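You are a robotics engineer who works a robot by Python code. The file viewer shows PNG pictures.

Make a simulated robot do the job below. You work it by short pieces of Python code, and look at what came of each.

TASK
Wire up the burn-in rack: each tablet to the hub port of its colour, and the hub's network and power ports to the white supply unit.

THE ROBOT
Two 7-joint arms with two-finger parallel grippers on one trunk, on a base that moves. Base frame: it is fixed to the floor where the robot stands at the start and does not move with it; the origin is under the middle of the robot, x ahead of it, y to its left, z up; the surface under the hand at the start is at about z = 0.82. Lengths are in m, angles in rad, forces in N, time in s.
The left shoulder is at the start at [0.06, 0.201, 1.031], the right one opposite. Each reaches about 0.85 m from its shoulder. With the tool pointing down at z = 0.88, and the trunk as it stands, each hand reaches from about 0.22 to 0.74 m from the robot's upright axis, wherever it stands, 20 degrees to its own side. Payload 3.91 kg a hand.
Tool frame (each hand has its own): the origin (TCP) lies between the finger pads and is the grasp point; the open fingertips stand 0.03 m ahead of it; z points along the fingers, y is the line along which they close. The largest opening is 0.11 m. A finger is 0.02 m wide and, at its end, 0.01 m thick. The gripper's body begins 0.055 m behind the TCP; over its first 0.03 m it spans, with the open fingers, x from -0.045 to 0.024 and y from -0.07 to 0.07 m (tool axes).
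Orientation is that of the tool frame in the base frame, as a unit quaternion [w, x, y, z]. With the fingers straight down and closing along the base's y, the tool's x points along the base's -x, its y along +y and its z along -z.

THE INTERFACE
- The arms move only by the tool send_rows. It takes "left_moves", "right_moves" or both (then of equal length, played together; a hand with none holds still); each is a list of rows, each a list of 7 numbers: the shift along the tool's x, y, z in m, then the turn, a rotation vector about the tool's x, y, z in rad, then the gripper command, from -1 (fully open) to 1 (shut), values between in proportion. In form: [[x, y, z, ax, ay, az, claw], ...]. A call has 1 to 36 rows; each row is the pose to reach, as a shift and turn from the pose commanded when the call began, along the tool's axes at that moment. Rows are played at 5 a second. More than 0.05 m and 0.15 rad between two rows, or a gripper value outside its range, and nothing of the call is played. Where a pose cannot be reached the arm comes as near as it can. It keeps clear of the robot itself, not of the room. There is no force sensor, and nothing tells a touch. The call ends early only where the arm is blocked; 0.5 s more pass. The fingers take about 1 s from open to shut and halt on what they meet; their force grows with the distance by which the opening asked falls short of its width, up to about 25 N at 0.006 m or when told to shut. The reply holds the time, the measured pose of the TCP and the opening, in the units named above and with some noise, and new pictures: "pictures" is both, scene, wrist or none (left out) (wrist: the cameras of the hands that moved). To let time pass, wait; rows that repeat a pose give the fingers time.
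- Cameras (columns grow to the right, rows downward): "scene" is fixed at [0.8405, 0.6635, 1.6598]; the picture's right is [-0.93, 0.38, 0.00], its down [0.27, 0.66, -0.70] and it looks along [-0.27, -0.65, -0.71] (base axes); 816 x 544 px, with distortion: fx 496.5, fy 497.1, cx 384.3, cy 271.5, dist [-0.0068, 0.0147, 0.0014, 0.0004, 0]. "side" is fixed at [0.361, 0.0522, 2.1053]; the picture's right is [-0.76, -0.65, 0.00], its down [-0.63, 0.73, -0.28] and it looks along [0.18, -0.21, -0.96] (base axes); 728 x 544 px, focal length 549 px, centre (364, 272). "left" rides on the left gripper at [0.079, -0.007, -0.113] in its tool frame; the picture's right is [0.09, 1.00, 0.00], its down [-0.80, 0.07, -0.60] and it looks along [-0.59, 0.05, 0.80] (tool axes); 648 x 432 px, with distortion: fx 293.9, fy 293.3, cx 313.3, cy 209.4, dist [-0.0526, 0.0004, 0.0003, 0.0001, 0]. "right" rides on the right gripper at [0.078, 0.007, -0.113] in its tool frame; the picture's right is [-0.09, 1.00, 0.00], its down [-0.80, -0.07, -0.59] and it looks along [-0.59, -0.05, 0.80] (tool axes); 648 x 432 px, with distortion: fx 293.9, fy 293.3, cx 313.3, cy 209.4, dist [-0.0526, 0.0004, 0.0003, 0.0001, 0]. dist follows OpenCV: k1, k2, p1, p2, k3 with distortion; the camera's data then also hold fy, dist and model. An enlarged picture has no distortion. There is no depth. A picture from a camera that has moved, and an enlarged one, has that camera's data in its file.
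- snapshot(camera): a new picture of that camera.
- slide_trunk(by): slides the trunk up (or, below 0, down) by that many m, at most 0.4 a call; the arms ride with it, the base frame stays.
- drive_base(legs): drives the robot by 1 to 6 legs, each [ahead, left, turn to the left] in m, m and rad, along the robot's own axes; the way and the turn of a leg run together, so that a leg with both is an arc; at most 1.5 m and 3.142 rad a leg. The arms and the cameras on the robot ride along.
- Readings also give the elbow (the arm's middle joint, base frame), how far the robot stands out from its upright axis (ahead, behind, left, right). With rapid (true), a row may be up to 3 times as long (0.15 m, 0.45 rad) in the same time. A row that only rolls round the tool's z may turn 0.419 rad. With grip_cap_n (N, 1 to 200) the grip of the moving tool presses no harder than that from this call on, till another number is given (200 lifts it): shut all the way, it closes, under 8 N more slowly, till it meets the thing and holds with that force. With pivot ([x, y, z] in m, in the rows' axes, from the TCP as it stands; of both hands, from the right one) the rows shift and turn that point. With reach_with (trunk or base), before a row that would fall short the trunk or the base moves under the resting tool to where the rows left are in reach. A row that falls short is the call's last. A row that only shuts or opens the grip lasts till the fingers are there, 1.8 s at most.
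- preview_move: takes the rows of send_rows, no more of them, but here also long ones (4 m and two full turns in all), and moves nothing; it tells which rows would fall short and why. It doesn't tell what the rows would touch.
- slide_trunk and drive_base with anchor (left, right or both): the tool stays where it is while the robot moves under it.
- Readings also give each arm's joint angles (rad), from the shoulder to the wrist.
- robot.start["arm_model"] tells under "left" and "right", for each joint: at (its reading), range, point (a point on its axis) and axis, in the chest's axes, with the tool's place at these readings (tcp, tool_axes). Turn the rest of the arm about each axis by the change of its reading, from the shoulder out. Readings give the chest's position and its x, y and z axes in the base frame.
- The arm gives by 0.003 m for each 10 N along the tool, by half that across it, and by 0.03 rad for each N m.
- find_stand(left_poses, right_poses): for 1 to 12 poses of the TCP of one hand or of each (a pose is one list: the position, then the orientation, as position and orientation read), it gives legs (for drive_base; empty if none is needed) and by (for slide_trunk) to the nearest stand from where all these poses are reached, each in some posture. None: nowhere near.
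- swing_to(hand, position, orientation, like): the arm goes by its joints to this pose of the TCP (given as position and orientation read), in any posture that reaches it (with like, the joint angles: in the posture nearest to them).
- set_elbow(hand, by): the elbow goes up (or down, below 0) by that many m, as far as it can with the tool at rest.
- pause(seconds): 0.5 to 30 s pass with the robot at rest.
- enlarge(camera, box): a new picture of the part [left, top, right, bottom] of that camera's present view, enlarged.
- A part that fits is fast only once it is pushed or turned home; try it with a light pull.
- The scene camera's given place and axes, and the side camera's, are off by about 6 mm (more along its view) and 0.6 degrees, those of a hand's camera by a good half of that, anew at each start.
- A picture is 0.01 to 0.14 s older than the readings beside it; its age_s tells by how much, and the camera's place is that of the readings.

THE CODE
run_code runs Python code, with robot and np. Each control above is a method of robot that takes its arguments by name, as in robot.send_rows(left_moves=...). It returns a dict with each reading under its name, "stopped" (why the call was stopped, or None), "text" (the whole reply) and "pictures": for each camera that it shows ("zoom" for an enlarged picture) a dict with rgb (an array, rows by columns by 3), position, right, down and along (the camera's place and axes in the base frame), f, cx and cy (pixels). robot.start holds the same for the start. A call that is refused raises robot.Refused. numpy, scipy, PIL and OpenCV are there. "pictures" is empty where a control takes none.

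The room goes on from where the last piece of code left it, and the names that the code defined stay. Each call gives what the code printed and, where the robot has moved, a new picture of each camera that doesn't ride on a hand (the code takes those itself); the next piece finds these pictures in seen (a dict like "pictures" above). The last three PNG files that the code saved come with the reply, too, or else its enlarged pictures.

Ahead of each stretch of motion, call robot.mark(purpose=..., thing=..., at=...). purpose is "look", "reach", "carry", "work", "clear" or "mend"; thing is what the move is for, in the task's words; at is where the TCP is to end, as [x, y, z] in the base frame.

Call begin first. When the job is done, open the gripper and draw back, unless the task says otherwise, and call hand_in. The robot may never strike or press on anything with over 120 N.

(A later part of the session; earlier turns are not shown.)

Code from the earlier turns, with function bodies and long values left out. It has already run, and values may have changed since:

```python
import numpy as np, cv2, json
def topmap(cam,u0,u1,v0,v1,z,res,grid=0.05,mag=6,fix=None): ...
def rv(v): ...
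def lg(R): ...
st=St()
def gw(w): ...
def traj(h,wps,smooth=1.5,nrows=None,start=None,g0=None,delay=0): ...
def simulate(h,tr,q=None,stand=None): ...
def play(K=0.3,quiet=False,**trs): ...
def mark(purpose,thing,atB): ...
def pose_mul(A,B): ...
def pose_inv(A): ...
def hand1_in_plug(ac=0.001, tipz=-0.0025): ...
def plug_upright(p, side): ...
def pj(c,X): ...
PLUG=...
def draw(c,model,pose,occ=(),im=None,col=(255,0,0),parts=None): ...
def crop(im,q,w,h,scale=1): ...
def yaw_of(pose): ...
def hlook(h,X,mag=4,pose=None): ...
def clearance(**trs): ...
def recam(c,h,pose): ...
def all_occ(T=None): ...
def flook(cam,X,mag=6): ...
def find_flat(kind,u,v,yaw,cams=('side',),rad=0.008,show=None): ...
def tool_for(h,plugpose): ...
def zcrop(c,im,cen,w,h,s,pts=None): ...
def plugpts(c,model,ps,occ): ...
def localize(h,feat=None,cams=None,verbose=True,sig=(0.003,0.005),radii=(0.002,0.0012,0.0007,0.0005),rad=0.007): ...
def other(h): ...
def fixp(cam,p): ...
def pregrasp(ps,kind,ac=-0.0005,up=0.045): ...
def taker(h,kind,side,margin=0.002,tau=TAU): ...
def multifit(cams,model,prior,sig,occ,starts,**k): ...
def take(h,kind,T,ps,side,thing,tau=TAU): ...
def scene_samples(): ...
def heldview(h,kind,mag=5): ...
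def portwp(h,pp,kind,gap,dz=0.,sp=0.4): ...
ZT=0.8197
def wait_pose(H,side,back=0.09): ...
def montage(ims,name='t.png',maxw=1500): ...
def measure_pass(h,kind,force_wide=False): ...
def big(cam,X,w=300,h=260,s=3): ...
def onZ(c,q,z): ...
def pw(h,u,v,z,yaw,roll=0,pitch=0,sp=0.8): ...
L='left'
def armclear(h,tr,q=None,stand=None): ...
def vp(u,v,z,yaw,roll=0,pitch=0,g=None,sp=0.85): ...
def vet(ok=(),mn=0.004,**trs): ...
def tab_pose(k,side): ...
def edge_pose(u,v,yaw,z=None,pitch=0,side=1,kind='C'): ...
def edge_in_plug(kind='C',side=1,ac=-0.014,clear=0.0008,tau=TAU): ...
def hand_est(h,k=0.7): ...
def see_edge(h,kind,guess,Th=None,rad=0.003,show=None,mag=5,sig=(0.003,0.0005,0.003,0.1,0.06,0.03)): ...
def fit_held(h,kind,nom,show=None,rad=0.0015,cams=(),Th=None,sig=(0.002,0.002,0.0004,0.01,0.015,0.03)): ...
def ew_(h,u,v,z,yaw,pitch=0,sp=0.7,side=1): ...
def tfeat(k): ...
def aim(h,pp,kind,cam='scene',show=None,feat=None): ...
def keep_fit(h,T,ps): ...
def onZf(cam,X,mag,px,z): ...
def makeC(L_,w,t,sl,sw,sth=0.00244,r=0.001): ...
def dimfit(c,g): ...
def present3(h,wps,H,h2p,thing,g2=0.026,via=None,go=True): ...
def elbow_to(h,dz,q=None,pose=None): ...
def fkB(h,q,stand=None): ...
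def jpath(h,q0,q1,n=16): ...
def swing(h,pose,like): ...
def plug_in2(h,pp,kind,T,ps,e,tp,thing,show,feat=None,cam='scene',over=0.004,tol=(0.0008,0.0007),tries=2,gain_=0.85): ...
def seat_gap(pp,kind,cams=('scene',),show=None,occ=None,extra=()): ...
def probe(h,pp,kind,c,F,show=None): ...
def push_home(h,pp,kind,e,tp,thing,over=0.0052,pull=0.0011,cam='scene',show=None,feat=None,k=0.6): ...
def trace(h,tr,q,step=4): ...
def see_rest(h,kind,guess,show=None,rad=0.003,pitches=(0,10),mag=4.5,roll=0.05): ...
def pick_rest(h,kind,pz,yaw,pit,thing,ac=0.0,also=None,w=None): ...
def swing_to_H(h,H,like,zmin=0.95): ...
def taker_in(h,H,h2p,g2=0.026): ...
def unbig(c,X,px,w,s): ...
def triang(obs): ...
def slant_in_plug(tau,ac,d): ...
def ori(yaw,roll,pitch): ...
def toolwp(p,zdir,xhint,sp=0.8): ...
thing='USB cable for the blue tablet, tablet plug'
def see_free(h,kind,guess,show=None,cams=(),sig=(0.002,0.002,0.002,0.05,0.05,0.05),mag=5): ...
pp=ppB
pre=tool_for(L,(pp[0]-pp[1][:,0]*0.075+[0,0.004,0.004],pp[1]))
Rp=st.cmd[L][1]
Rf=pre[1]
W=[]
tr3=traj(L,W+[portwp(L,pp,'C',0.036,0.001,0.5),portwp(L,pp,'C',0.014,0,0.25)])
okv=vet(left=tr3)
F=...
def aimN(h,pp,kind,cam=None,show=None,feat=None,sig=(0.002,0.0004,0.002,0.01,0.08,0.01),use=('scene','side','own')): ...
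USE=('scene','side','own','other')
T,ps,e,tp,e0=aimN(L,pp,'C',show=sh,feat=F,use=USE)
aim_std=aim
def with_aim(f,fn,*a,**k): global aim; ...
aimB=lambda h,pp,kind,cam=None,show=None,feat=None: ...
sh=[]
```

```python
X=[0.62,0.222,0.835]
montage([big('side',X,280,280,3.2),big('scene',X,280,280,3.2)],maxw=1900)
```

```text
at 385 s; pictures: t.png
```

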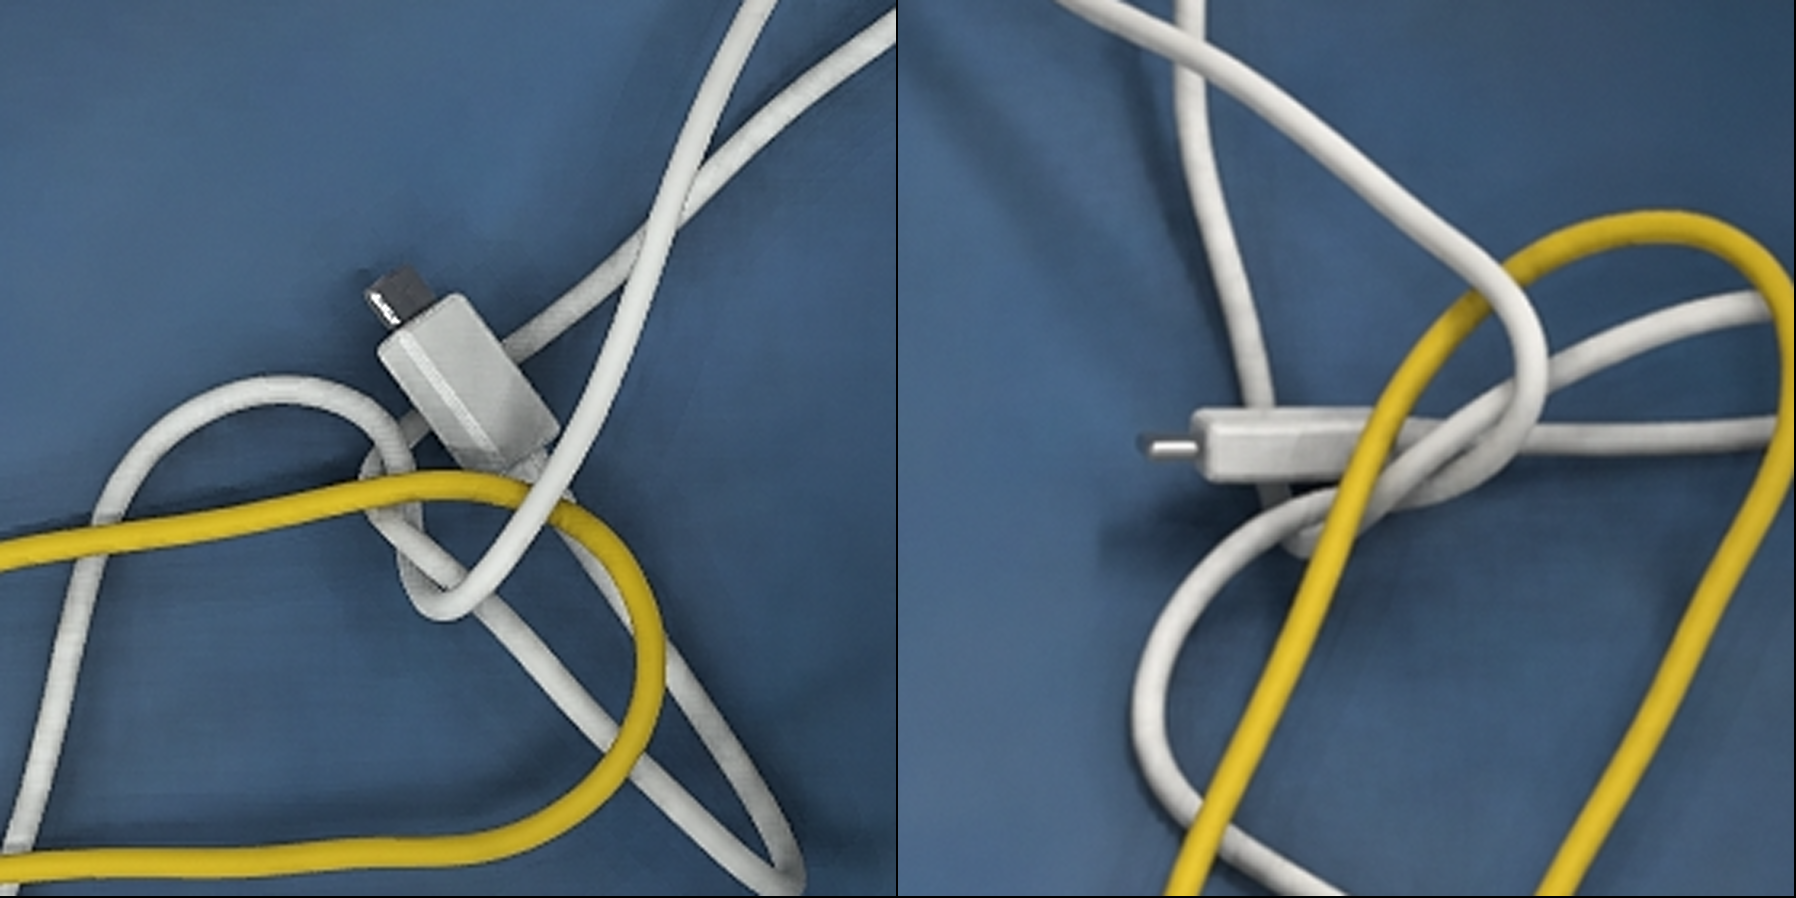

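```python
X=[0.53,-0.39,ZT+0.004]
montage([topmap('side',0.39,0.75,-0.63,-0.13,ZT+0.004,0.0005,fix=fixp),big('scene',X,560,400,1.6)],maxw=1950)
```

```text
at 385 s; pictures: t.png
```

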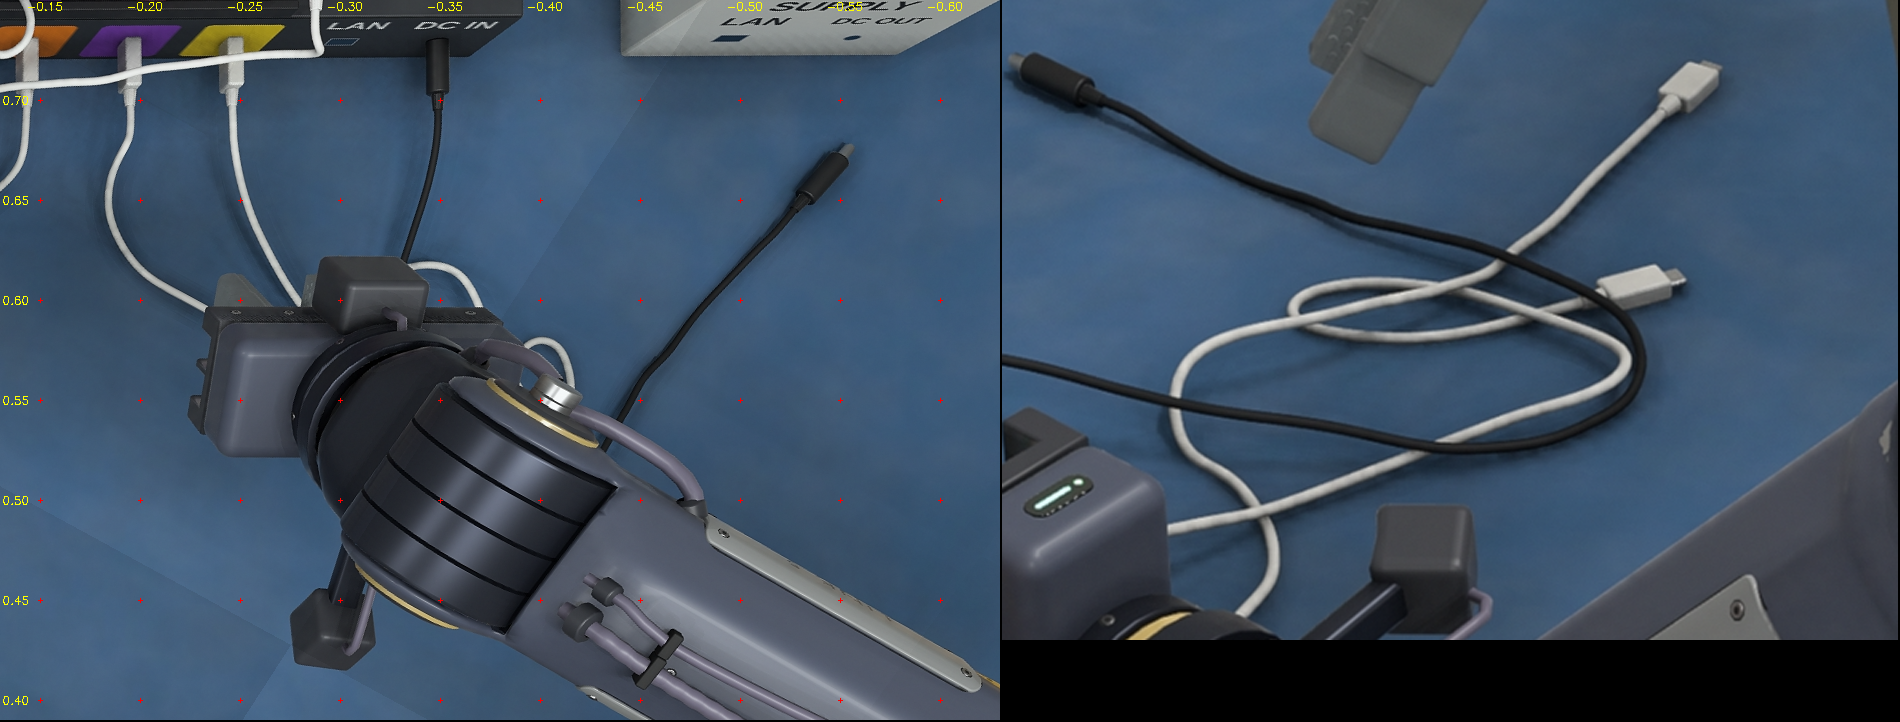

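```python
c=flook('scene',X); a=onZ(c,unbig(c,X,(1668-1002+(0),283),560,1.6)[:1]+(round(pj(c,np.array([X]))[0][1])-200+283/1.6,),ZT+0.004); b=onZ(c,(round(pj(c,np.array([X]))[0][0])-280+(1603-1002)/1.6,round(pj(c,np.array([X]))[0][1])-200+296/1.6),ZT+0.004)
ya=np.degrees(np.arctan2(*(a-b)[1::-1])); print(a,b,ya); sh=[]
k7=find_flat('C',a[0],a[1],ya,cams=('scene',),rad=0.005,show=sh)
tg=pregrasp(k7,'C',0.0); y7=yaw_of(k7); y7=y7-360 if y7>0 else y7
H=plug_upright([0.565,-0.09,0.985],-1); wL=wait_pose(H,-1,0.07)
p,R=st.cmd[L]
trL=traj(L,[(p-R[:,2]*0.04,R,None,0.7),(np.array([0.56,-0.02,1.02]),rv(lg(wL[1]@R.T)*0.55)@R,None,0.8),(wL[0]+[0,0.03,0],wL[1],gw(0.026))],g0=gw(0.02))
g=gw(0.022)
trR=traj('right',[vp(0.53,-0.28,0.97,y7*0.3,0,-15,g=g,sp=1),vp(0.49,-0.37,0.91,y7*0.72,0,-3,g=g,sp=1),(tg[0],tg[1],g)])
print(vet(left=trL,right=trR)); trace(L,trL,st.q[L],3); trace('right',trR,st.q['right'],4)
montage(sh)
```

```text
[ 0.4599 -0.4092  0.8237] [ 0.481  -0.4022  0.8237] -161.6121349275497
 found C [ 0.4614 -0.4133  0.8232] yaw -153.7 [16] [0.44]
  {'left': (17, 0.0, 0.46, 0.32, array([ 0.51, -0.17,  1.21,  1.9 , -0.47,  1.14,  0.78])), 'right': (22, 0.0, 0.16, 0.1, array([ 0.53, -0.06,  0.5 ,  2.15, -0.37,  1.07,  2.84]))} {'l:tablets': (0.0073, 0)} {'left': {}, 'right': {}} every row is in reach
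True
   0 [ 0.21  0.48  0.22  2.09  2.19  0.87 -1.43] [0.36 0.19 1.2 ] 0.0
   3 [ 0.25  0.26  0.2   2.19  1.97  0.73 -1.29] [0.29 0.18 1.23] 0.0
   6 [ 0.21  0.02  0.22  2.19  1.45  0.47 -0.86] [0.22 0.17 1.25] 0.0
   9 [ 0.21 -0.15  0.34  2.15  0.57  0.47 -0.07] [0.16 0.16 1.25] 0.0
   12 [ 0.37 -0.24  0.73  2.05 -0.05  0.71  0.48] [0.13 0.14 1.25] 0.0
   15 [ 0.49 -0.19  1.15  1.91 -0.42  1.09  0.75] [0.15 0.14 1.25] 0.0
   16 [ 0.51 -0.17  1.21  1.9  -0.47  1.14  0.78] [0.16 0.14 1.25] 0.0
   0 [ 0.02  0.21  0.92  1.84 -0.84  1.24  1.16] [ 0.28 -0.46  1.24] 0.0
   4 [ 0.02  0.22  0.83  1.83 -0.75  1.4   1.52] [ 0.28 -0.46  1.24] 0.0
   8 [ 0.1   0.18  0.73  1.86 -0.62  1.42  1.86] [ 0.27 -0.47  1.24] 0.0
   12 [ 0.21  0.1   0.62  1.94 -0.51  1.33  2.17] [ 0.24 -0.47  1.24] 0.0
   16 [ 0.33  0.02  0.5   2.03 -0.41  1.22  2.46] [ 0.21 -0.47  1.25] 0.0
   20 [ 0.47 -0.05  0.46  2.14 -0.38  1.08  2.82] [ 0.19 -0.46  1.25] 0.0
   21 [ 0.53 -0.06  0.5   2.15 -0.37  1.07  2.84] [ 0.19 -0.46  1.25] 0.0
at 385 s; pictures: scene, side, t.png
```

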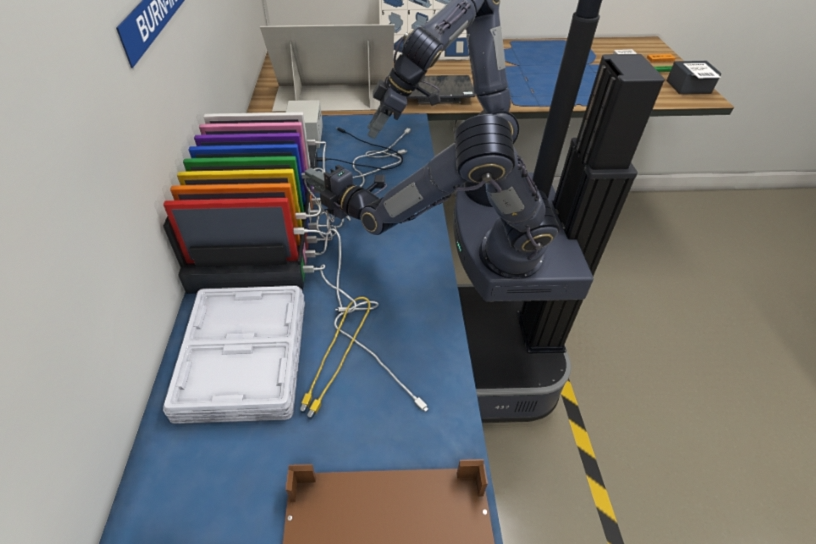

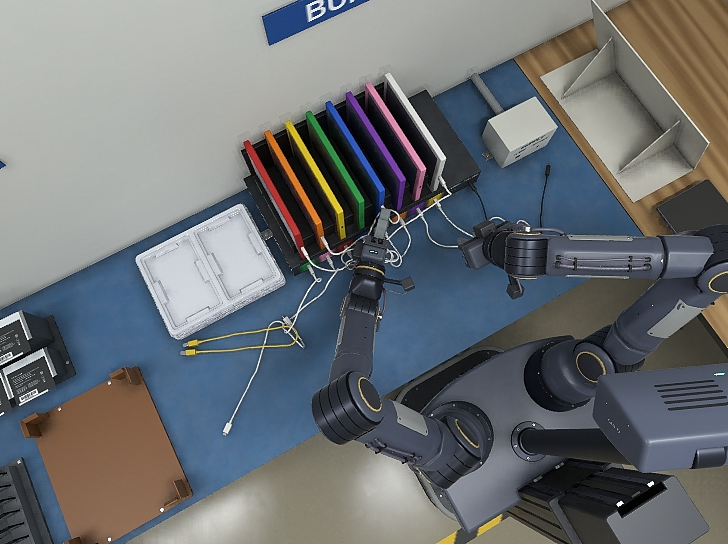

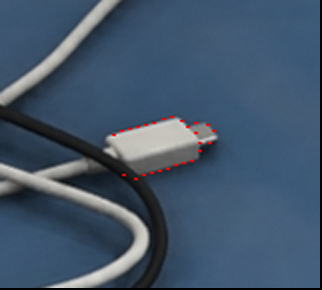

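```python
qL=simulate(L,trL)['q']; qR=simulate('right',trR)['q']; Rr='right'
st.held[Rr]=(np.array([0,0,0.0274]),pose_inv(hand1_in_plug())[1]); h2p=taker(Rr,'C',-1); pkR=(tg[0]-[0,0,0.045],tg[1])
def wps7(y0): return [pw(Rr,0.452,-0.415,0.835,y0,0,0,0.35),pw(Rr,0.432,-0.37,0.845,y0+22,0,0,0.7),pw(Rr,0.435,-0.29,0.86,-95,0),pw(Rr,0.47,-0.21,0.905,-55,10),pw(Rr,0.53,-0.145,0.96,-20,48),tool_for(Rr,H)+(None,0.7)]
trC=traj(Rr,wps7(y7),start=pkR,g0=1.0); trace(Rr,trC,qR); print(len(trC),clearance(right=trC,left=trL[-1:]),armclear(Rr,trC,q=qR))
st.held[L]=pose_inv(h2p); T2=pose_mul(H,h2p)
trI=traj(L,[(T2[0],T2[1]),portwp(L,tab_pose(2,-1),'C',0.035),portwp(L,tab_pose(2,-1),'C',0.0)],start=trL[-1][:2]); trace(L,trI,qL,3)
st.held.pop(Rr); st.held.pop(L)
```

```text
0 [ 0.53  0.02  0.47  2.23 -0.46  0.93  2.91] [ 0.22 -0.47  1.25] 0.0
   4 [ 0.53 -0.06  0.61  2.29 -0.38  0.97  2.68] [ 0.19 -0.46  1.25] 0.0
   8 [ 0.41 -0.01  0.72  2.28 -0.39  1.02  2.5 ] [ 0.21 -0.47  1.25] 0.0
   12 [ 0.29  0.09  0.84  2.22 -0.43  1.06  2.32] [ 0.24 -0.47  1.24] 0.0
   16 [ 0.23  0.16  0.93  2.13 -0.48  1.07  2.06] [ 0.26 -0.48  1.24] 0.0
   20 [ 0.36  0.1   1.02  2.11 -0.35  0.84  1.61] [ 0.24 -0.48  1.24] 0.0
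   24 [0.6  0.09 1.1  2.12 0.09 0.59 0.85] [ 0.24 -0.48  1.24] 0.0
   28 [0.79 0.4  1.27 2.1  0.32 0.46 0.33] [ 0.3  -0.54  1.19] 0.0
   32 [0.81 0.87 1.34 2.04 0.29 0.41 0.06] [ 0.39 -0.6   1.07] 0.0
   35 [ 0.78  1.12  1.36  1.97  0.26  0.46 -0.07] [ 0.43 -0.6   1.  ] 0.0
36 {'r:table': (0.0047, 0)} {'card': (0.037, 35)}
   0 [ 0.56 -0.11  1.31  1.91 -0.55  1.13  0.87] [0.18 0.15 1.25] 0.0
   3 [ 0.34  0.29  1.23  1.94 -0.98  1.19  1.19] [0.3  0.19 1.22] 0.0
   6 [ 0.44  0.32  1.2   1.89 -1.01  1.14  1.07] [0.3  0.21 1.22] 0.0
   9 [ 0.51  0.37  1.16  1.82 -1.05  1.11  0.96] [0.32 0.22 1.21] 0.0
   12 [ 0.51  0.46  1.11  1.71 -1.1   1.12  0.88] [0.34 0.23 1.19] 0.0
   14 [ 0.47  0.52  1.08  1.64 -1.13  1.14  0.85] [0.36 0.22 1.18] 0.0
at 385 s; pictures: none, as the robot has not moved
```

```python
p,R=st.cmd[L]; mark('clear',thing,p-R[:,2]*0.04); play(K=0,quiet=True,left=[(p,R,gw(0.02))])
thing='USB cable for the yellow tablet, tablet plug'
mark('reach',thing,pkR[0]); play(K=0,left=trL,right=trR)
sh=[]; pz,yw,pit=see_rest(Rr,'C',k7,show=sh,rad=0.005)
montage(sh+[hlook(Rr,k7[0],1.5)['rgb'],flook('side',[0.66,-0.06,0.92],4)['rgb']],maxw=1900)
```

```text
t=390.9 left at [ 0.4975 -0.0595  1.0629] err mm [-1.3  0.5 -0.5] mrad [-2.5 -1.3  0.6] w 0.0255 q [ 0.6  -0.24  1.24  1.9  -0.39  1.11  0.71]
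t=390.9 right at [ 0.4633 -0.4098  0.894 ] err mm [ 2.   3.4 -1.7] mrad [1.  2.6 1.2] w 0.0222 q [ 0.39 -0.04  0.39  2.15 -0.38  1.07  2.87]
 rests at [ 0.4603 -0.4132  0.8232] yaw -156.4 pitch 3.2 roll -0.1 [153] [0.32] 1.9
at 391 s; pictures: scene, side, t.png
```

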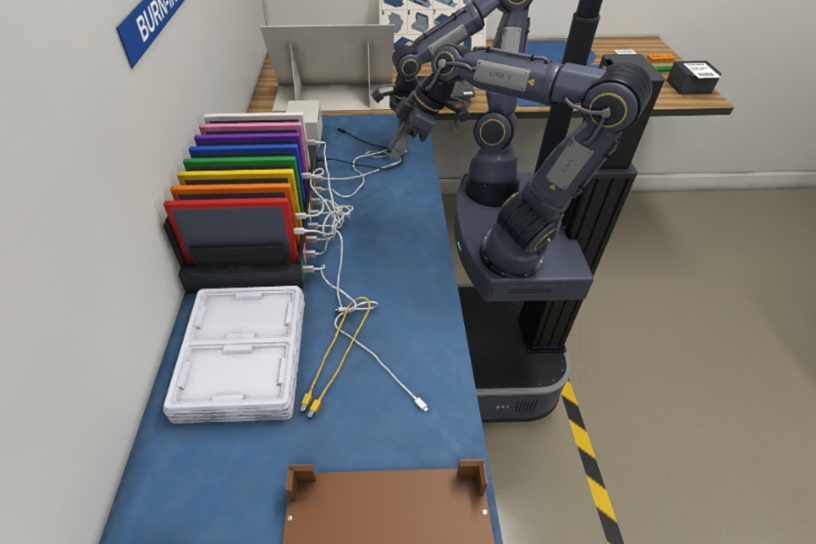

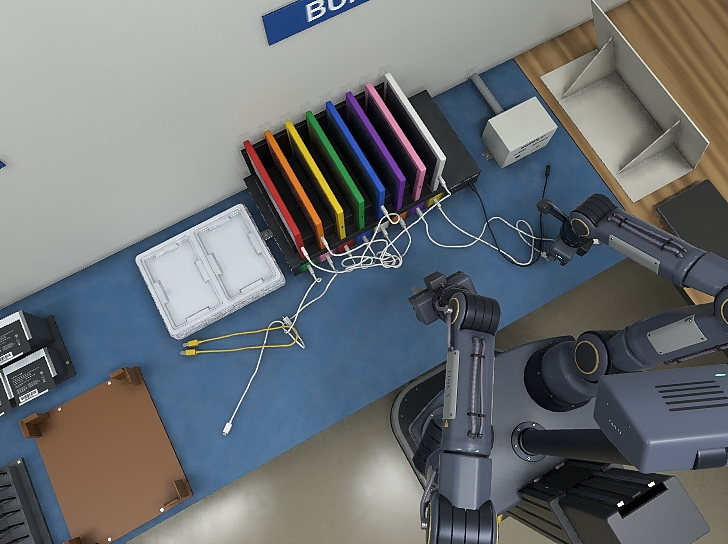

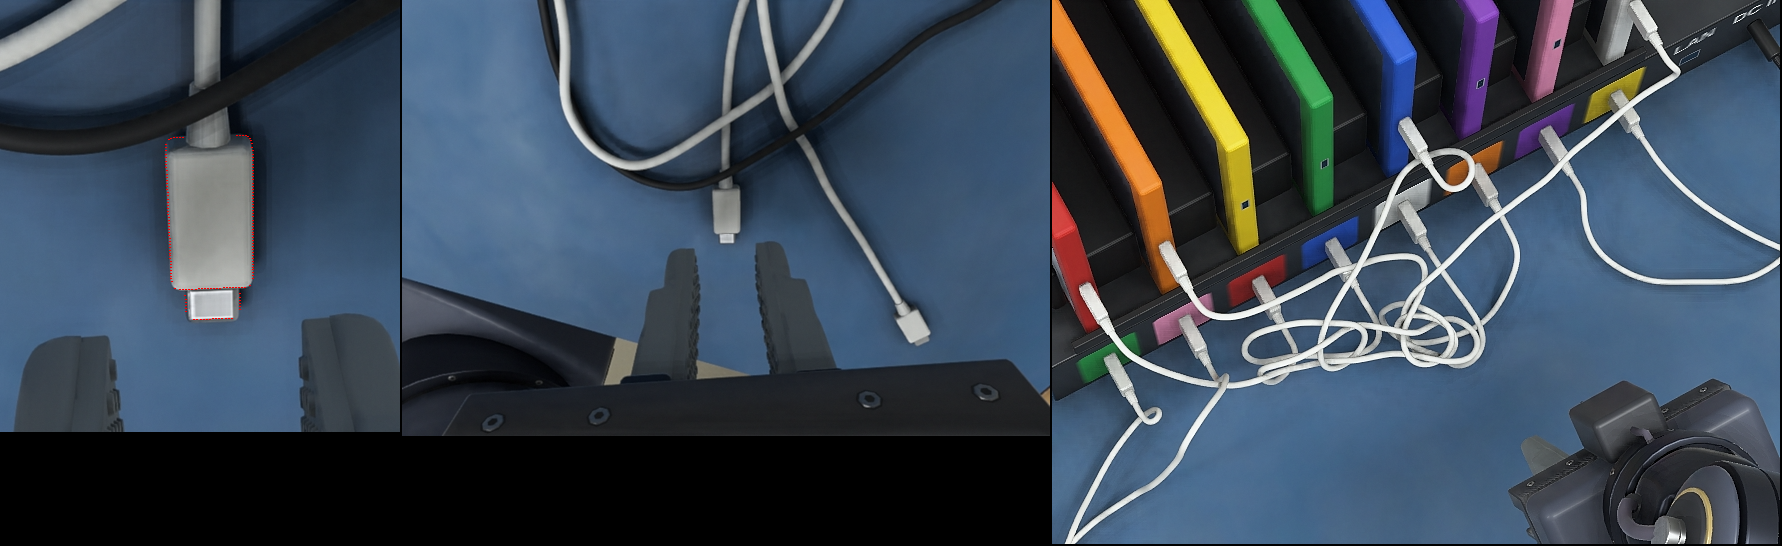

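```python
im=pick_rest(Rr,'C',pz,-154.5,0,thing,ac=-0.0003)
h2p=taker(Rr,'C',-1); W=wps7(-154.5); tA=traj(Rr,W[:4]); assert vet(right=tA)
mark('carry',thing,W[-1][0]); play(K=0,right=tA)
montage([im,heldview(Rr,'C',4),flook('scene',[0.53,-0.33,0.84],4)['rgb'],flook('side',[0.53,-0.36,0.84],3)['rgb']],maxw=1600)
```

```text
tipz -2.8
  {'r:table': (0.0005, 4)}
 before closing, in tool [ 0.1  0.6 25.1] [135] [0.34] meas-cmd [ 1.2  0.1 -0.3]
 in tool [-0.0795  0.     24.9959] mrad [ 3. -3.  6.] [97] [0.3] w 0.0116
  {'right': (20, 0.0, 0.08, 0.07, array([ 0.08,  0.17,  0.82,  2.09, -0.47,  1.05,  1.93]))} {'r:table': (0.0039, 0)} {'right': {}} every row is in reach
t=397.5 right at [ 0.4665 -0.21    0.9279] err mm [ 0.1  2.4 -1.7] mrad [ 1.9 -1.7  3.2] w 0.0115 q [ 0.09  0.18  0.84  2.09 -0.49  1.04  1.95]
at 397 s; pictures: scene, side, t.png
```

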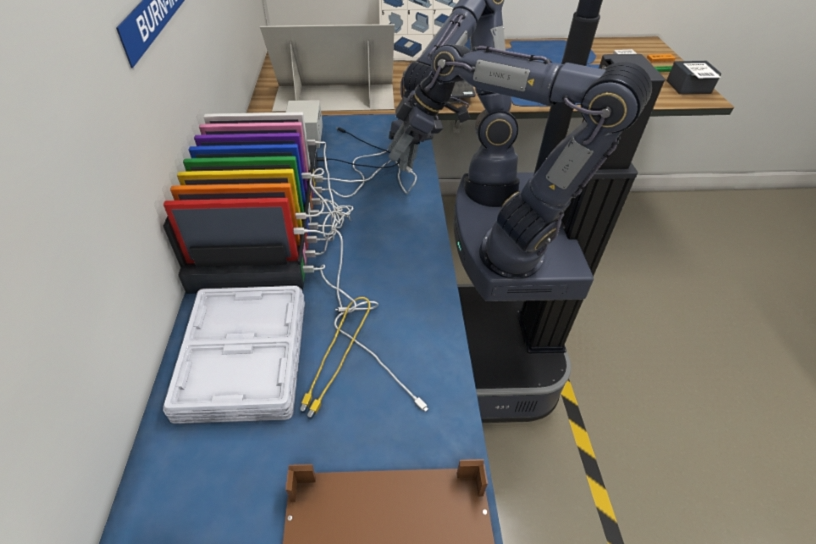

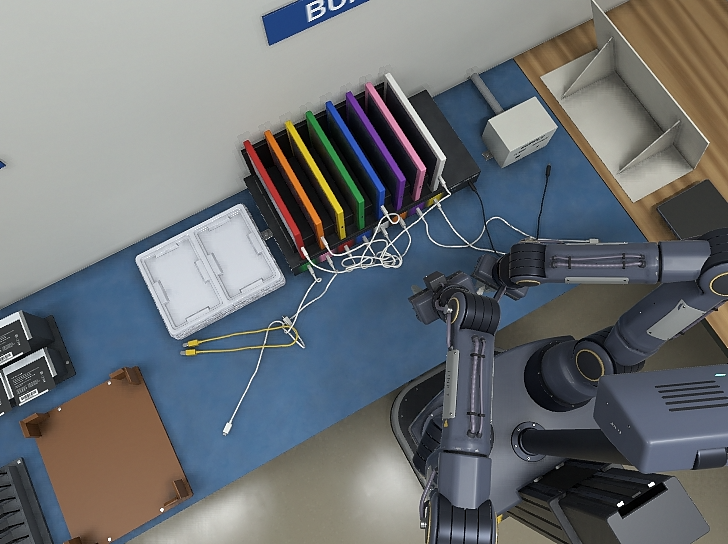

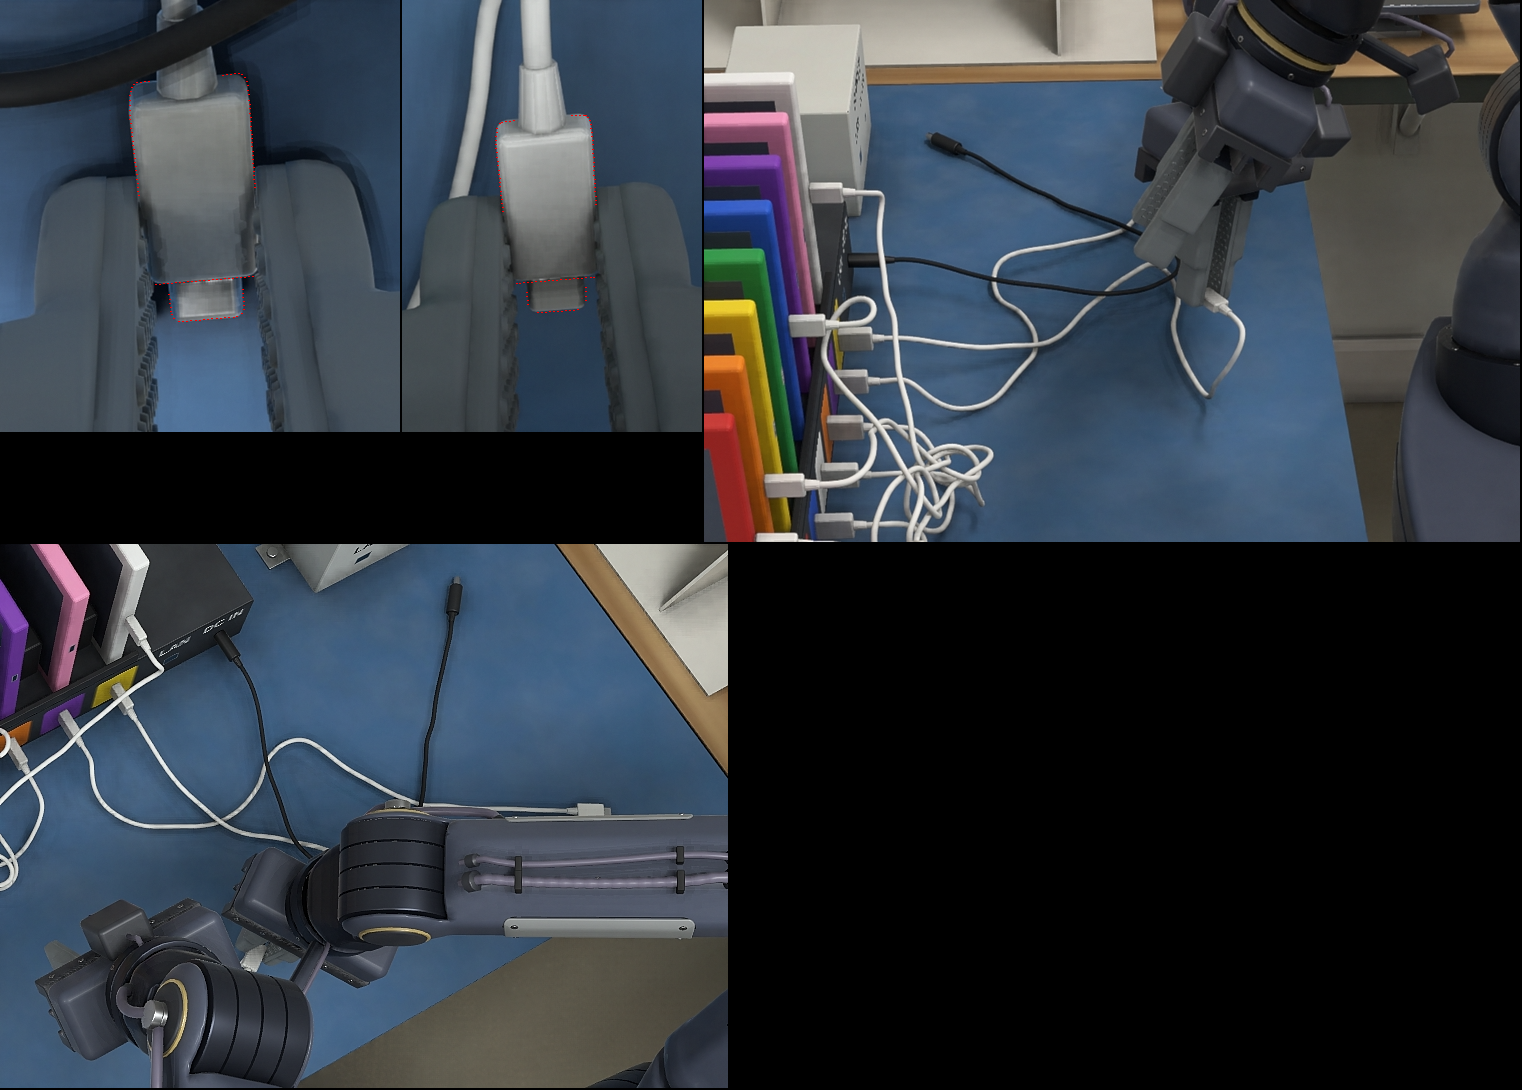

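```python
st.held[Rr]=(np.array([-0.0009,0,0.0266]),st.held[Rr][1]); h2p=taker(Rr,'C',-1)
present3(Rr,[pw(Rr,0.53,-0.145,0.96,-20,48)],H,h2p,thing)
T,ps,ims=measure_pass(Rr,'C'); print(st.passok,np.round(st.q[L],2),np.round(st.q[Rr],2))
montage(ims+[flook('scene',[0.53,-0.33,0.84],4)['rgb']],maxw=1900)
```

```text
{'right': (19, 0.0, 0.53, 0.21, array([ 0.73,  0.99,  1.24,  1.97,  0.6 ,  0.52, -0.36])), 'left': (20, 0.0, 0.74, 0.23, array([ 1.08, -0.24,  1.75,  1.91, -0.41,  1.01,  0.79]))} {'hands': (0.0161, 19)} {'right': {}, 'left': {}} every row is in reach
 loc left n 98 med 0.21 dx [-0.4  0.3  0.1 -1.5  2.1 -5.3] sd [0.56 0.57 0.52]
 plug [ 0.5655 -0.0878  0.9841] shift in grip mm [-0.4  0.  -0.2] mrad [  9. -38.  -1.] hand offset [ 0.2  1.6 -0.9] {'n': [63, 57, 64], 'med': [0.08, 0.31, 0.1], 'score': np.float64(4.03), 's2': np.float64(1.95)}
True [ 1.05 -0.25  1.71  1.92 -0.4   1.    0.78] [ 0.75  1.04  1.29  1.97  0.49  0.48 -0.27]
at 402 s; pictures: scene, side, t.png
```

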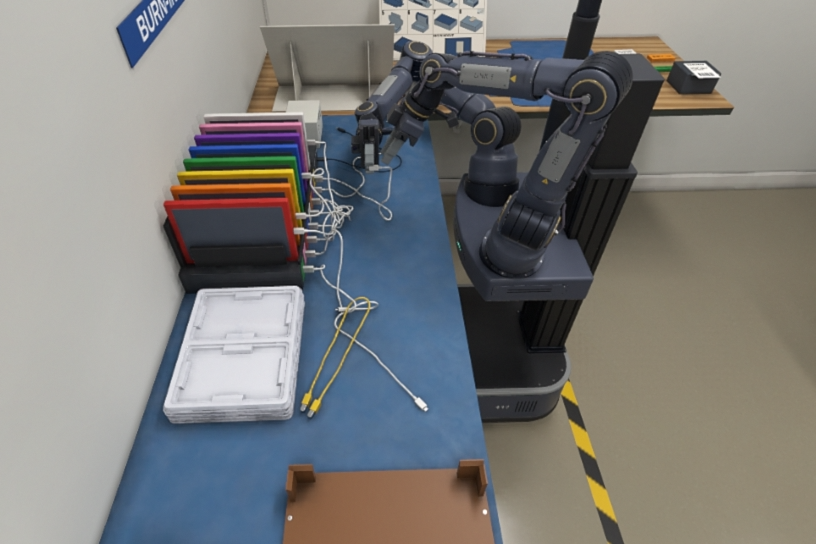

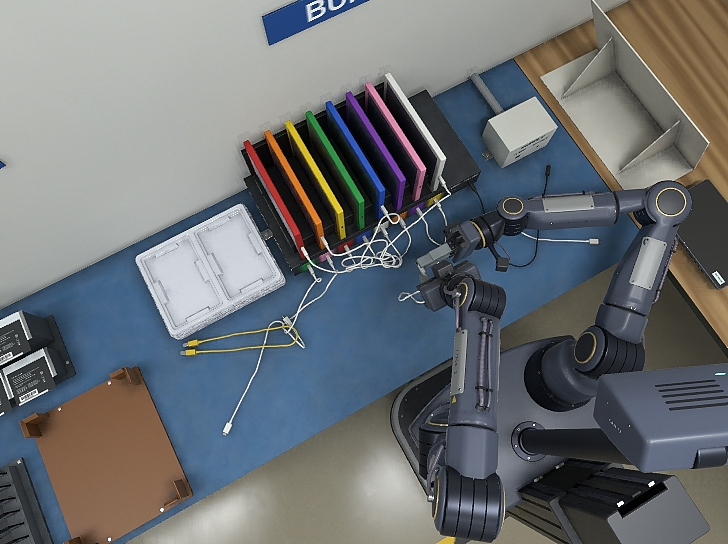

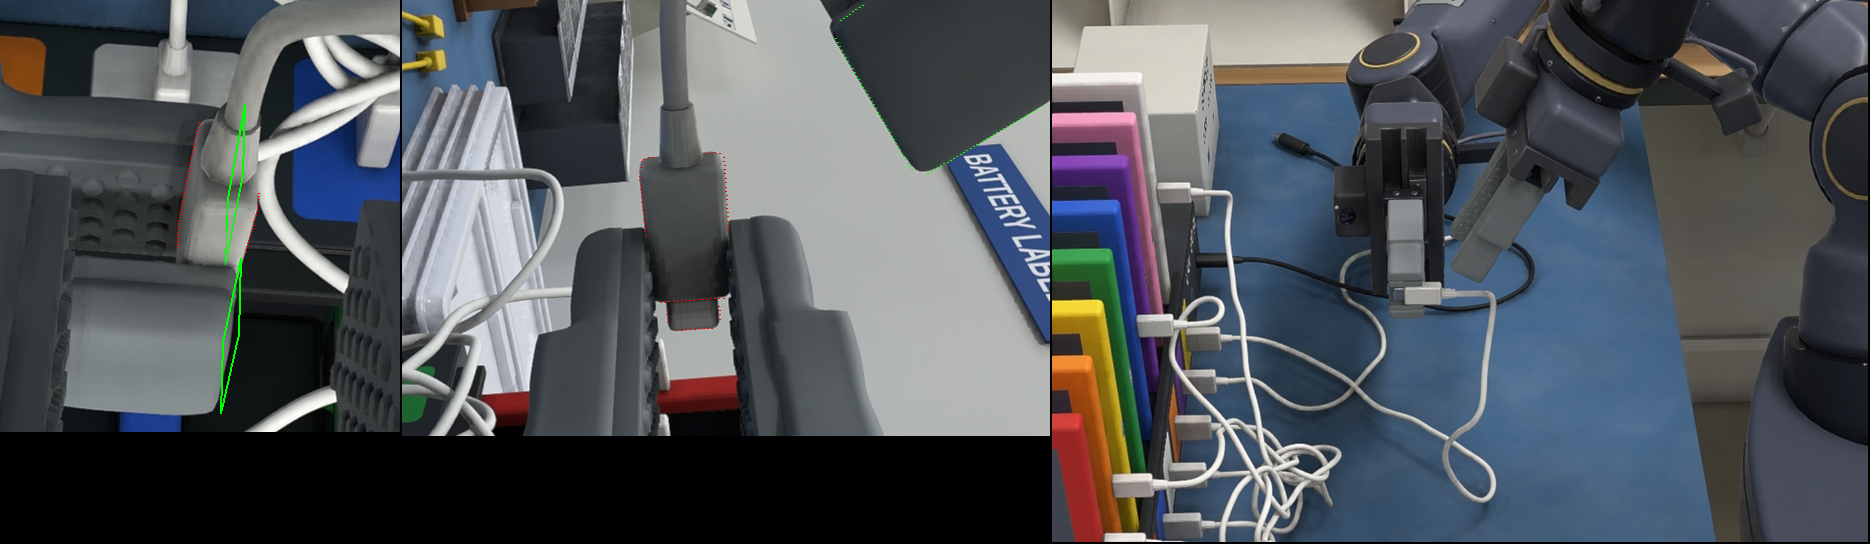

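```python
import inspect
import types
names=[k for k,v in list(globals().items()) if isinstance(v,types.FunctionType) and getattr(v,'__module__',None) in (None,'__main__',globals().get('__name__'))]
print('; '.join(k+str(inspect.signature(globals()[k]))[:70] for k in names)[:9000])
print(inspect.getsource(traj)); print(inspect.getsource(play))
im=topmap('side',0.36,0.82,-0.68,0.52,ZT+0.005,0.0008,fix=fixp); montage([im])
```

```text
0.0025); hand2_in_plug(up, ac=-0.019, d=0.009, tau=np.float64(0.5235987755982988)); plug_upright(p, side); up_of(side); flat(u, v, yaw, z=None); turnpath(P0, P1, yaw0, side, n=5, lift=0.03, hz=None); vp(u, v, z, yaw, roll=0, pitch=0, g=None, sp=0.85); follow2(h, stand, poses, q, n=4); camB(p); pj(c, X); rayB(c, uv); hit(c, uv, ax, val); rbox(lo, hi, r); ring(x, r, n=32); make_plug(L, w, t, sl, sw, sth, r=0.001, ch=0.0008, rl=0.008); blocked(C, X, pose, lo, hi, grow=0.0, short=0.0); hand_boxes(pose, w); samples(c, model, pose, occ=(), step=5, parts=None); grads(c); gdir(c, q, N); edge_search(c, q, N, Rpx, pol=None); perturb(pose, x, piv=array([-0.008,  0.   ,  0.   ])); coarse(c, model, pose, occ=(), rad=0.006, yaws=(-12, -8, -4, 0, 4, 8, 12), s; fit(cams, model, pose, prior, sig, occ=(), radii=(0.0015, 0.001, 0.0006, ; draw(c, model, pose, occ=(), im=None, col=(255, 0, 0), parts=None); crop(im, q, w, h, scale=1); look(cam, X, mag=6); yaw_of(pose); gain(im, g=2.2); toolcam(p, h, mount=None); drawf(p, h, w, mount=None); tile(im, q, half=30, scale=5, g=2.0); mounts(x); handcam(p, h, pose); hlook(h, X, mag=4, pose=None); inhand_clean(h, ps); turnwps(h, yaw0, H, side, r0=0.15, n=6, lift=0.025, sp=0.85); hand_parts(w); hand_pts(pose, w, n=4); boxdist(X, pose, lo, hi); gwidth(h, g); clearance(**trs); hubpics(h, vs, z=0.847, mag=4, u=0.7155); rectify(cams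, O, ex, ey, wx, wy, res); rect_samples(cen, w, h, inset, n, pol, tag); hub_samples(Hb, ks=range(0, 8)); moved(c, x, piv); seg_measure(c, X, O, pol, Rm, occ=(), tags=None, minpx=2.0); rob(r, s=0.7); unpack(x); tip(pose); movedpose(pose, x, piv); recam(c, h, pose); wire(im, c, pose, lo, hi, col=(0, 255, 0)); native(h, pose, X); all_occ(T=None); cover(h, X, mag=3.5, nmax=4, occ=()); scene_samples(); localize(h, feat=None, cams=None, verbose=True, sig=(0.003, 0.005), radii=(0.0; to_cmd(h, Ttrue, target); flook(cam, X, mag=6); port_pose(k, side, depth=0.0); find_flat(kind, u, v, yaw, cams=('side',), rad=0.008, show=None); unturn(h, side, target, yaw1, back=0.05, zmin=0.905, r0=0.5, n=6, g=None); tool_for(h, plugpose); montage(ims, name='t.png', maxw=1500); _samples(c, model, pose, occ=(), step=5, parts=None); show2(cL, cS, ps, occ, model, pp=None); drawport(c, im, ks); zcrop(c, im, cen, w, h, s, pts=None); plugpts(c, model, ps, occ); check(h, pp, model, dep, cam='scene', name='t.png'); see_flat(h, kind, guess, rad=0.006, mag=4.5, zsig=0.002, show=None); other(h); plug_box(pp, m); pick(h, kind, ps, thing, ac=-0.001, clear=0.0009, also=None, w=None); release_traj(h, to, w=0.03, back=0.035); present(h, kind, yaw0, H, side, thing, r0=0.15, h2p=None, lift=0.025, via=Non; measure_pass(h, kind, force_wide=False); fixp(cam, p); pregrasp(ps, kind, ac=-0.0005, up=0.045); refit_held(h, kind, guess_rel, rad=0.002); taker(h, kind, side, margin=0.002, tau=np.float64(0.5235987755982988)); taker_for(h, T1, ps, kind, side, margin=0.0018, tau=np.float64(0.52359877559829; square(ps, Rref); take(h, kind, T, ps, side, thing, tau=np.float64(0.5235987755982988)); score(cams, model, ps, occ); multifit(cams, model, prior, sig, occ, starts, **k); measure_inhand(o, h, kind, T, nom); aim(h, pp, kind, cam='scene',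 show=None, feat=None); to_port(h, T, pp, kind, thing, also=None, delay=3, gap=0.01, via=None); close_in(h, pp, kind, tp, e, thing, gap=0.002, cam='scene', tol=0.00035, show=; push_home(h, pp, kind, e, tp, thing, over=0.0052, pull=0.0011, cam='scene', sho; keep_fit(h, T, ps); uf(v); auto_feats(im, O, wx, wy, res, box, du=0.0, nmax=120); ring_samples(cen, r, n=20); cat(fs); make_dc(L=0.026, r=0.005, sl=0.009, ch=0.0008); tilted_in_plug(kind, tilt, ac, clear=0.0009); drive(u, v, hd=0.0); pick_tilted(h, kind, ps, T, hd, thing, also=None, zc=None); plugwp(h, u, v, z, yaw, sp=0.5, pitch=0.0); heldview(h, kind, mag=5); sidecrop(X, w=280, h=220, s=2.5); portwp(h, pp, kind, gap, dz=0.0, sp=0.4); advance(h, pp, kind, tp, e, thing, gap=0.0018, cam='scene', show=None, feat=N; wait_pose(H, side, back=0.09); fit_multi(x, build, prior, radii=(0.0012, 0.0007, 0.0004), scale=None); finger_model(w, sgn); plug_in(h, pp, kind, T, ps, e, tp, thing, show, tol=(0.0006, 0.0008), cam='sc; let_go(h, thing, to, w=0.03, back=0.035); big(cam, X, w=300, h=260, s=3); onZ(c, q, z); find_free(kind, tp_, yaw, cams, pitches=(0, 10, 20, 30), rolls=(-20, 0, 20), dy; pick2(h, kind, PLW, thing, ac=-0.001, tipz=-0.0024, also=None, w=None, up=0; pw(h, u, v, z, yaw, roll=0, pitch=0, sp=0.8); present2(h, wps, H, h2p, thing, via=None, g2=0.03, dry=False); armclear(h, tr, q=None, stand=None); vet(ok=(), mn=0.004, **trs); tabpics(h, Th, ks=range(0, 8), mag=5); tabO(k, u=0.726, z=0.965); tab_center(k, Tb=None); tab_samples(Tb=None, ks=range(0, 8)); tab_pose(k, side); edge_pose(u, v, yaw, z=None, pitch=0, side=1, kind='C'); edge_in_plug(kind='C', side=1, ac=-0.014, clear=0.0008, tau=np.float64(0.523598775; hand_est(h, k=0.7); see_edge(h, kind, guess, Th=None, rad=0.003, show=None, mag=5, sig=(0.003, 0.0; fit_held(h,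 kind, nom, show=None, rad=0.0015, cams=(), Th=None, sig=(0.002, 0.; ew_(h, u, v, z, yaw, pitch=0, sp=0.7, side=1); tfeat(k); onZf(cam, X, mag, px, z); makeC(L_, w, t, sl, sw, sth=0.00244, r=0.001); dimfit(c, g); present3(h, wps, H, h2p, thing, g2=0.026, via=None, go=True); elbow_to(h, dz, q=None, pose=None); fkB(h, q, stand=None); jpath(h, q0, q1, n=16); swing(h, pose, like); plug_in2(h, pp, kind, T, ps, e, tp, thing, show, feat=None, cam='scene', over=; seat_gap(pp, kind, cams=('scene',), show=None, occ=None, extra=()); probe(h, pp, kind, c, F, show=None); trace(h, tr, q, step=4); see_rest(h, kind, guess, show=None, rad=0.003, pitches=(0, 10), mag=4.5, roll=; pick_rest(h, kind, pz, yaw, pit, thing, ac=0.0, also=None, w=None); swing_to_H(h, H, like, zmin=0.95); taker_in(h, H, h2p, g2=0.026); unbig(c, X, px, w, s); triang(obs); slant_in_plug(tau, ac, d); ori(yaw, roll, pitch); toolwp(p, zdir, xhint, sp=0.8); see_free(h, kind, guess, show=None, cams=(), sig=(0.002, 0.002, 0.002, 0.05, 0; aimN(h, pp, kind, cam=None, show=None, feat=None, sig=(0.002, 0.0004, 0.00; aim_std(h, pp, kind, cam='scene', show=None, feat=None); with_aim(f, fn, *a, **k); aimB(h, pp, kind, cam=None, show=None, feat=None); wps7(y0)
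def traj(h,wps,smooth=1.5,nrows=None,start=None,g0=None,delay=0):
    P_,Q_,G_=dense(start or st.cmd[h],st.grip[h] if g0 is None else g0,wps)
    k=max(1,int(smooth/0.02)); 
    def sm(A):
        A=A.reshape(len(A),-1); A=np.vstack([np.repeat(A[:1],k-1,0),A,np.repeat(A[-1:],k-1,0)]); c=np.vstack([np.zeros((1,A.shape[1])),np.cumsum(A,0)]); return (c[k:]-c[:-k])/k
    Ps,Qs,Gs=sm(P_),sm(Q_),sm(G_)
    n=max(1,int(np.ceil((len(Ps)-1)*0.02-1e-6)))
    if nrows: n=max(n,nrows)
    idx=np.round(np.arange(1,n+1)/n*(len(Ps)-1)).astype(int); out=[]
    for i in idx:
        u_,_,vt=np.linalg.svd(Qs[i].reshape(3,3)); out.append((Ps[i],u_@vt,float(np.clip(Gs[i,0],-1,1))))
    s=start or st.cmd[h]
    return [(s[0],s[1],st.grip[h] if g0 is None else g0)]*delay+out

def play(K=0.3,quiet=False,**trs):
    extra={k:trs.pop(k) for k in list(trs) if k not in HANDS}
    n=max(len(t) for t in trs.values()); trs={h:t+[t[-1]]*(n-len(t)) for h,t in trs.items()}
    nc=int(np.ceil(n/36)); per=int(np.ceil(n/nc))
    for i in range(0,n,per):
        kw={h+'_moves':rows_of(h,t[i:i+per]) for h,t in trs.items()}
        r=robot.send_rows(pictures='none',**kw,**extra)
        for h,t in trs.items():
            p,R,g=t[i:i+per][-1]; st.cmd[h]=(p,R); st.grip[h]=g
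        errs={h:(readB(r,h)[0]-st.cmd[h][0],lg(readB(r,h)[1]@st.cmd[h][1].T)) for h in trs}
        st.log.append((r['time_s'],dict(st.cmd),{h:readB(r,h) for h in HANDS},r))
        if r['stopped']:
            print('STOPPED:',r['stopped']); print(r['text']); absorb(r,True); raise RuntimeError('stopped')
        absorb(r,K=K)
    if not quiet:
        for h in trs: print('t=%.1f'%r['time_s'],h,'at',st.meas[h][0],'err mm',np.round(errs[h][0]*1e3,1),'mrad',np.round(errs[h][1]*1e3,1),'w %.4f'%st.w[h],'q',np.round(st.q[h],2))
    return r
at 402 s; pictures: t.png
```

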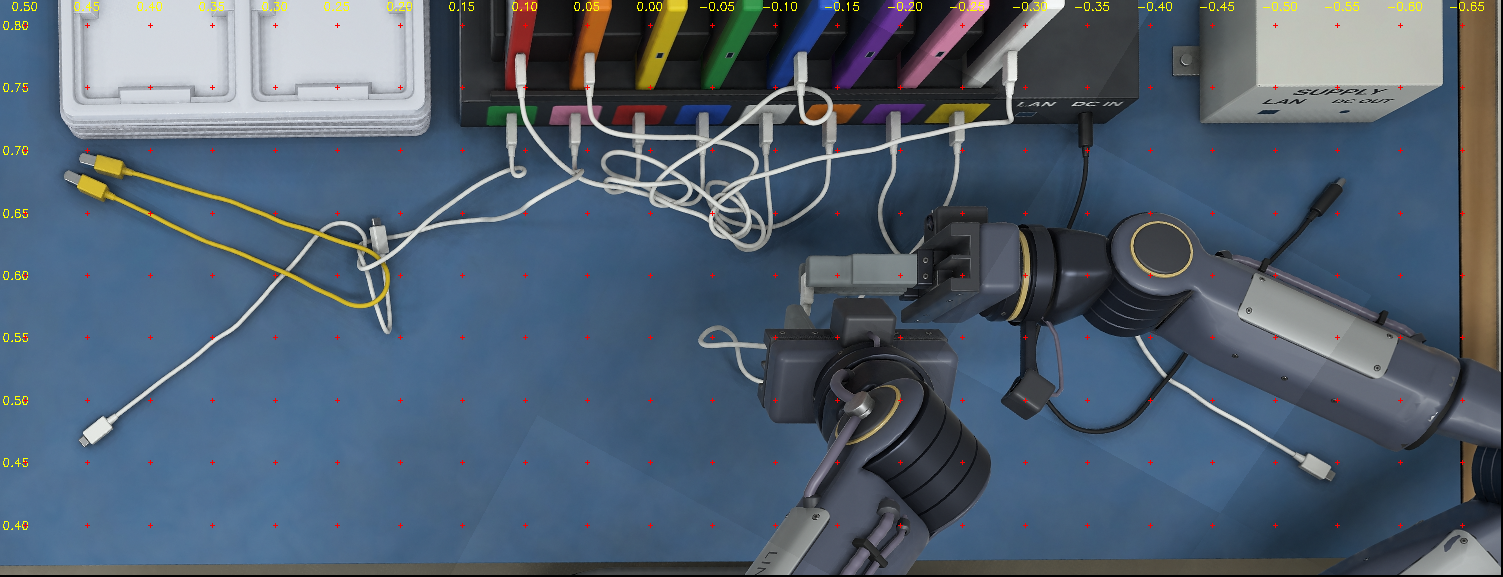

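```python
T,ims=take('right','C',T,ps,-1,thing); montage(ims)
print(st.q,st.cmd['left'][0],st.cmd['right'][0], st.held['left'][0])
```

```text
picker reaches back to -10.6 mm; taker at -20.7, 8.6
t=403.7 left at [ 0.5351 -0.0866  1.0025] err mm [ 0.6  0.2 -0.1] mrad [0.5 5.1 4.3] w 0.0255 q [ 1.24 -0.3   1.81  1.96 -0.34  0.86  0.68]
  taker width 0.0061
 loc left n 61 med 0.23 dx [-0.5  1.6  0.   0.6  4.9  1.7] sd [0.94 0.63 0.84]
  in taker [-17.5547  -0.4372  31.4551] nominal [-17.9353   0.      31.7915] mrad [ -5. -14.   2.] [29, 83] [0.27, 0.48] 2.66
{'left': array([ 1.243, -0.3  ,  1.808,  1.962, -0.339,  0.864,  0.681]), 'right': array([ 0.747,  1.045,  1.286,  1.967,  0.487,  0.485, -0.269])} [ 0.5345 -0.0868  1.0026] [ 0.5643 -0.1163  0.985 ] [-0.0176  0.      0.0315]
(h, pp, kind, T, ps, e, tp, thing, show, feat=None, cam='scene', over=0.0052, tol=(0.0008, 0.0007), tries=2, gain_=0.85)
at 406 s; pictures: scene, side, t.png
```

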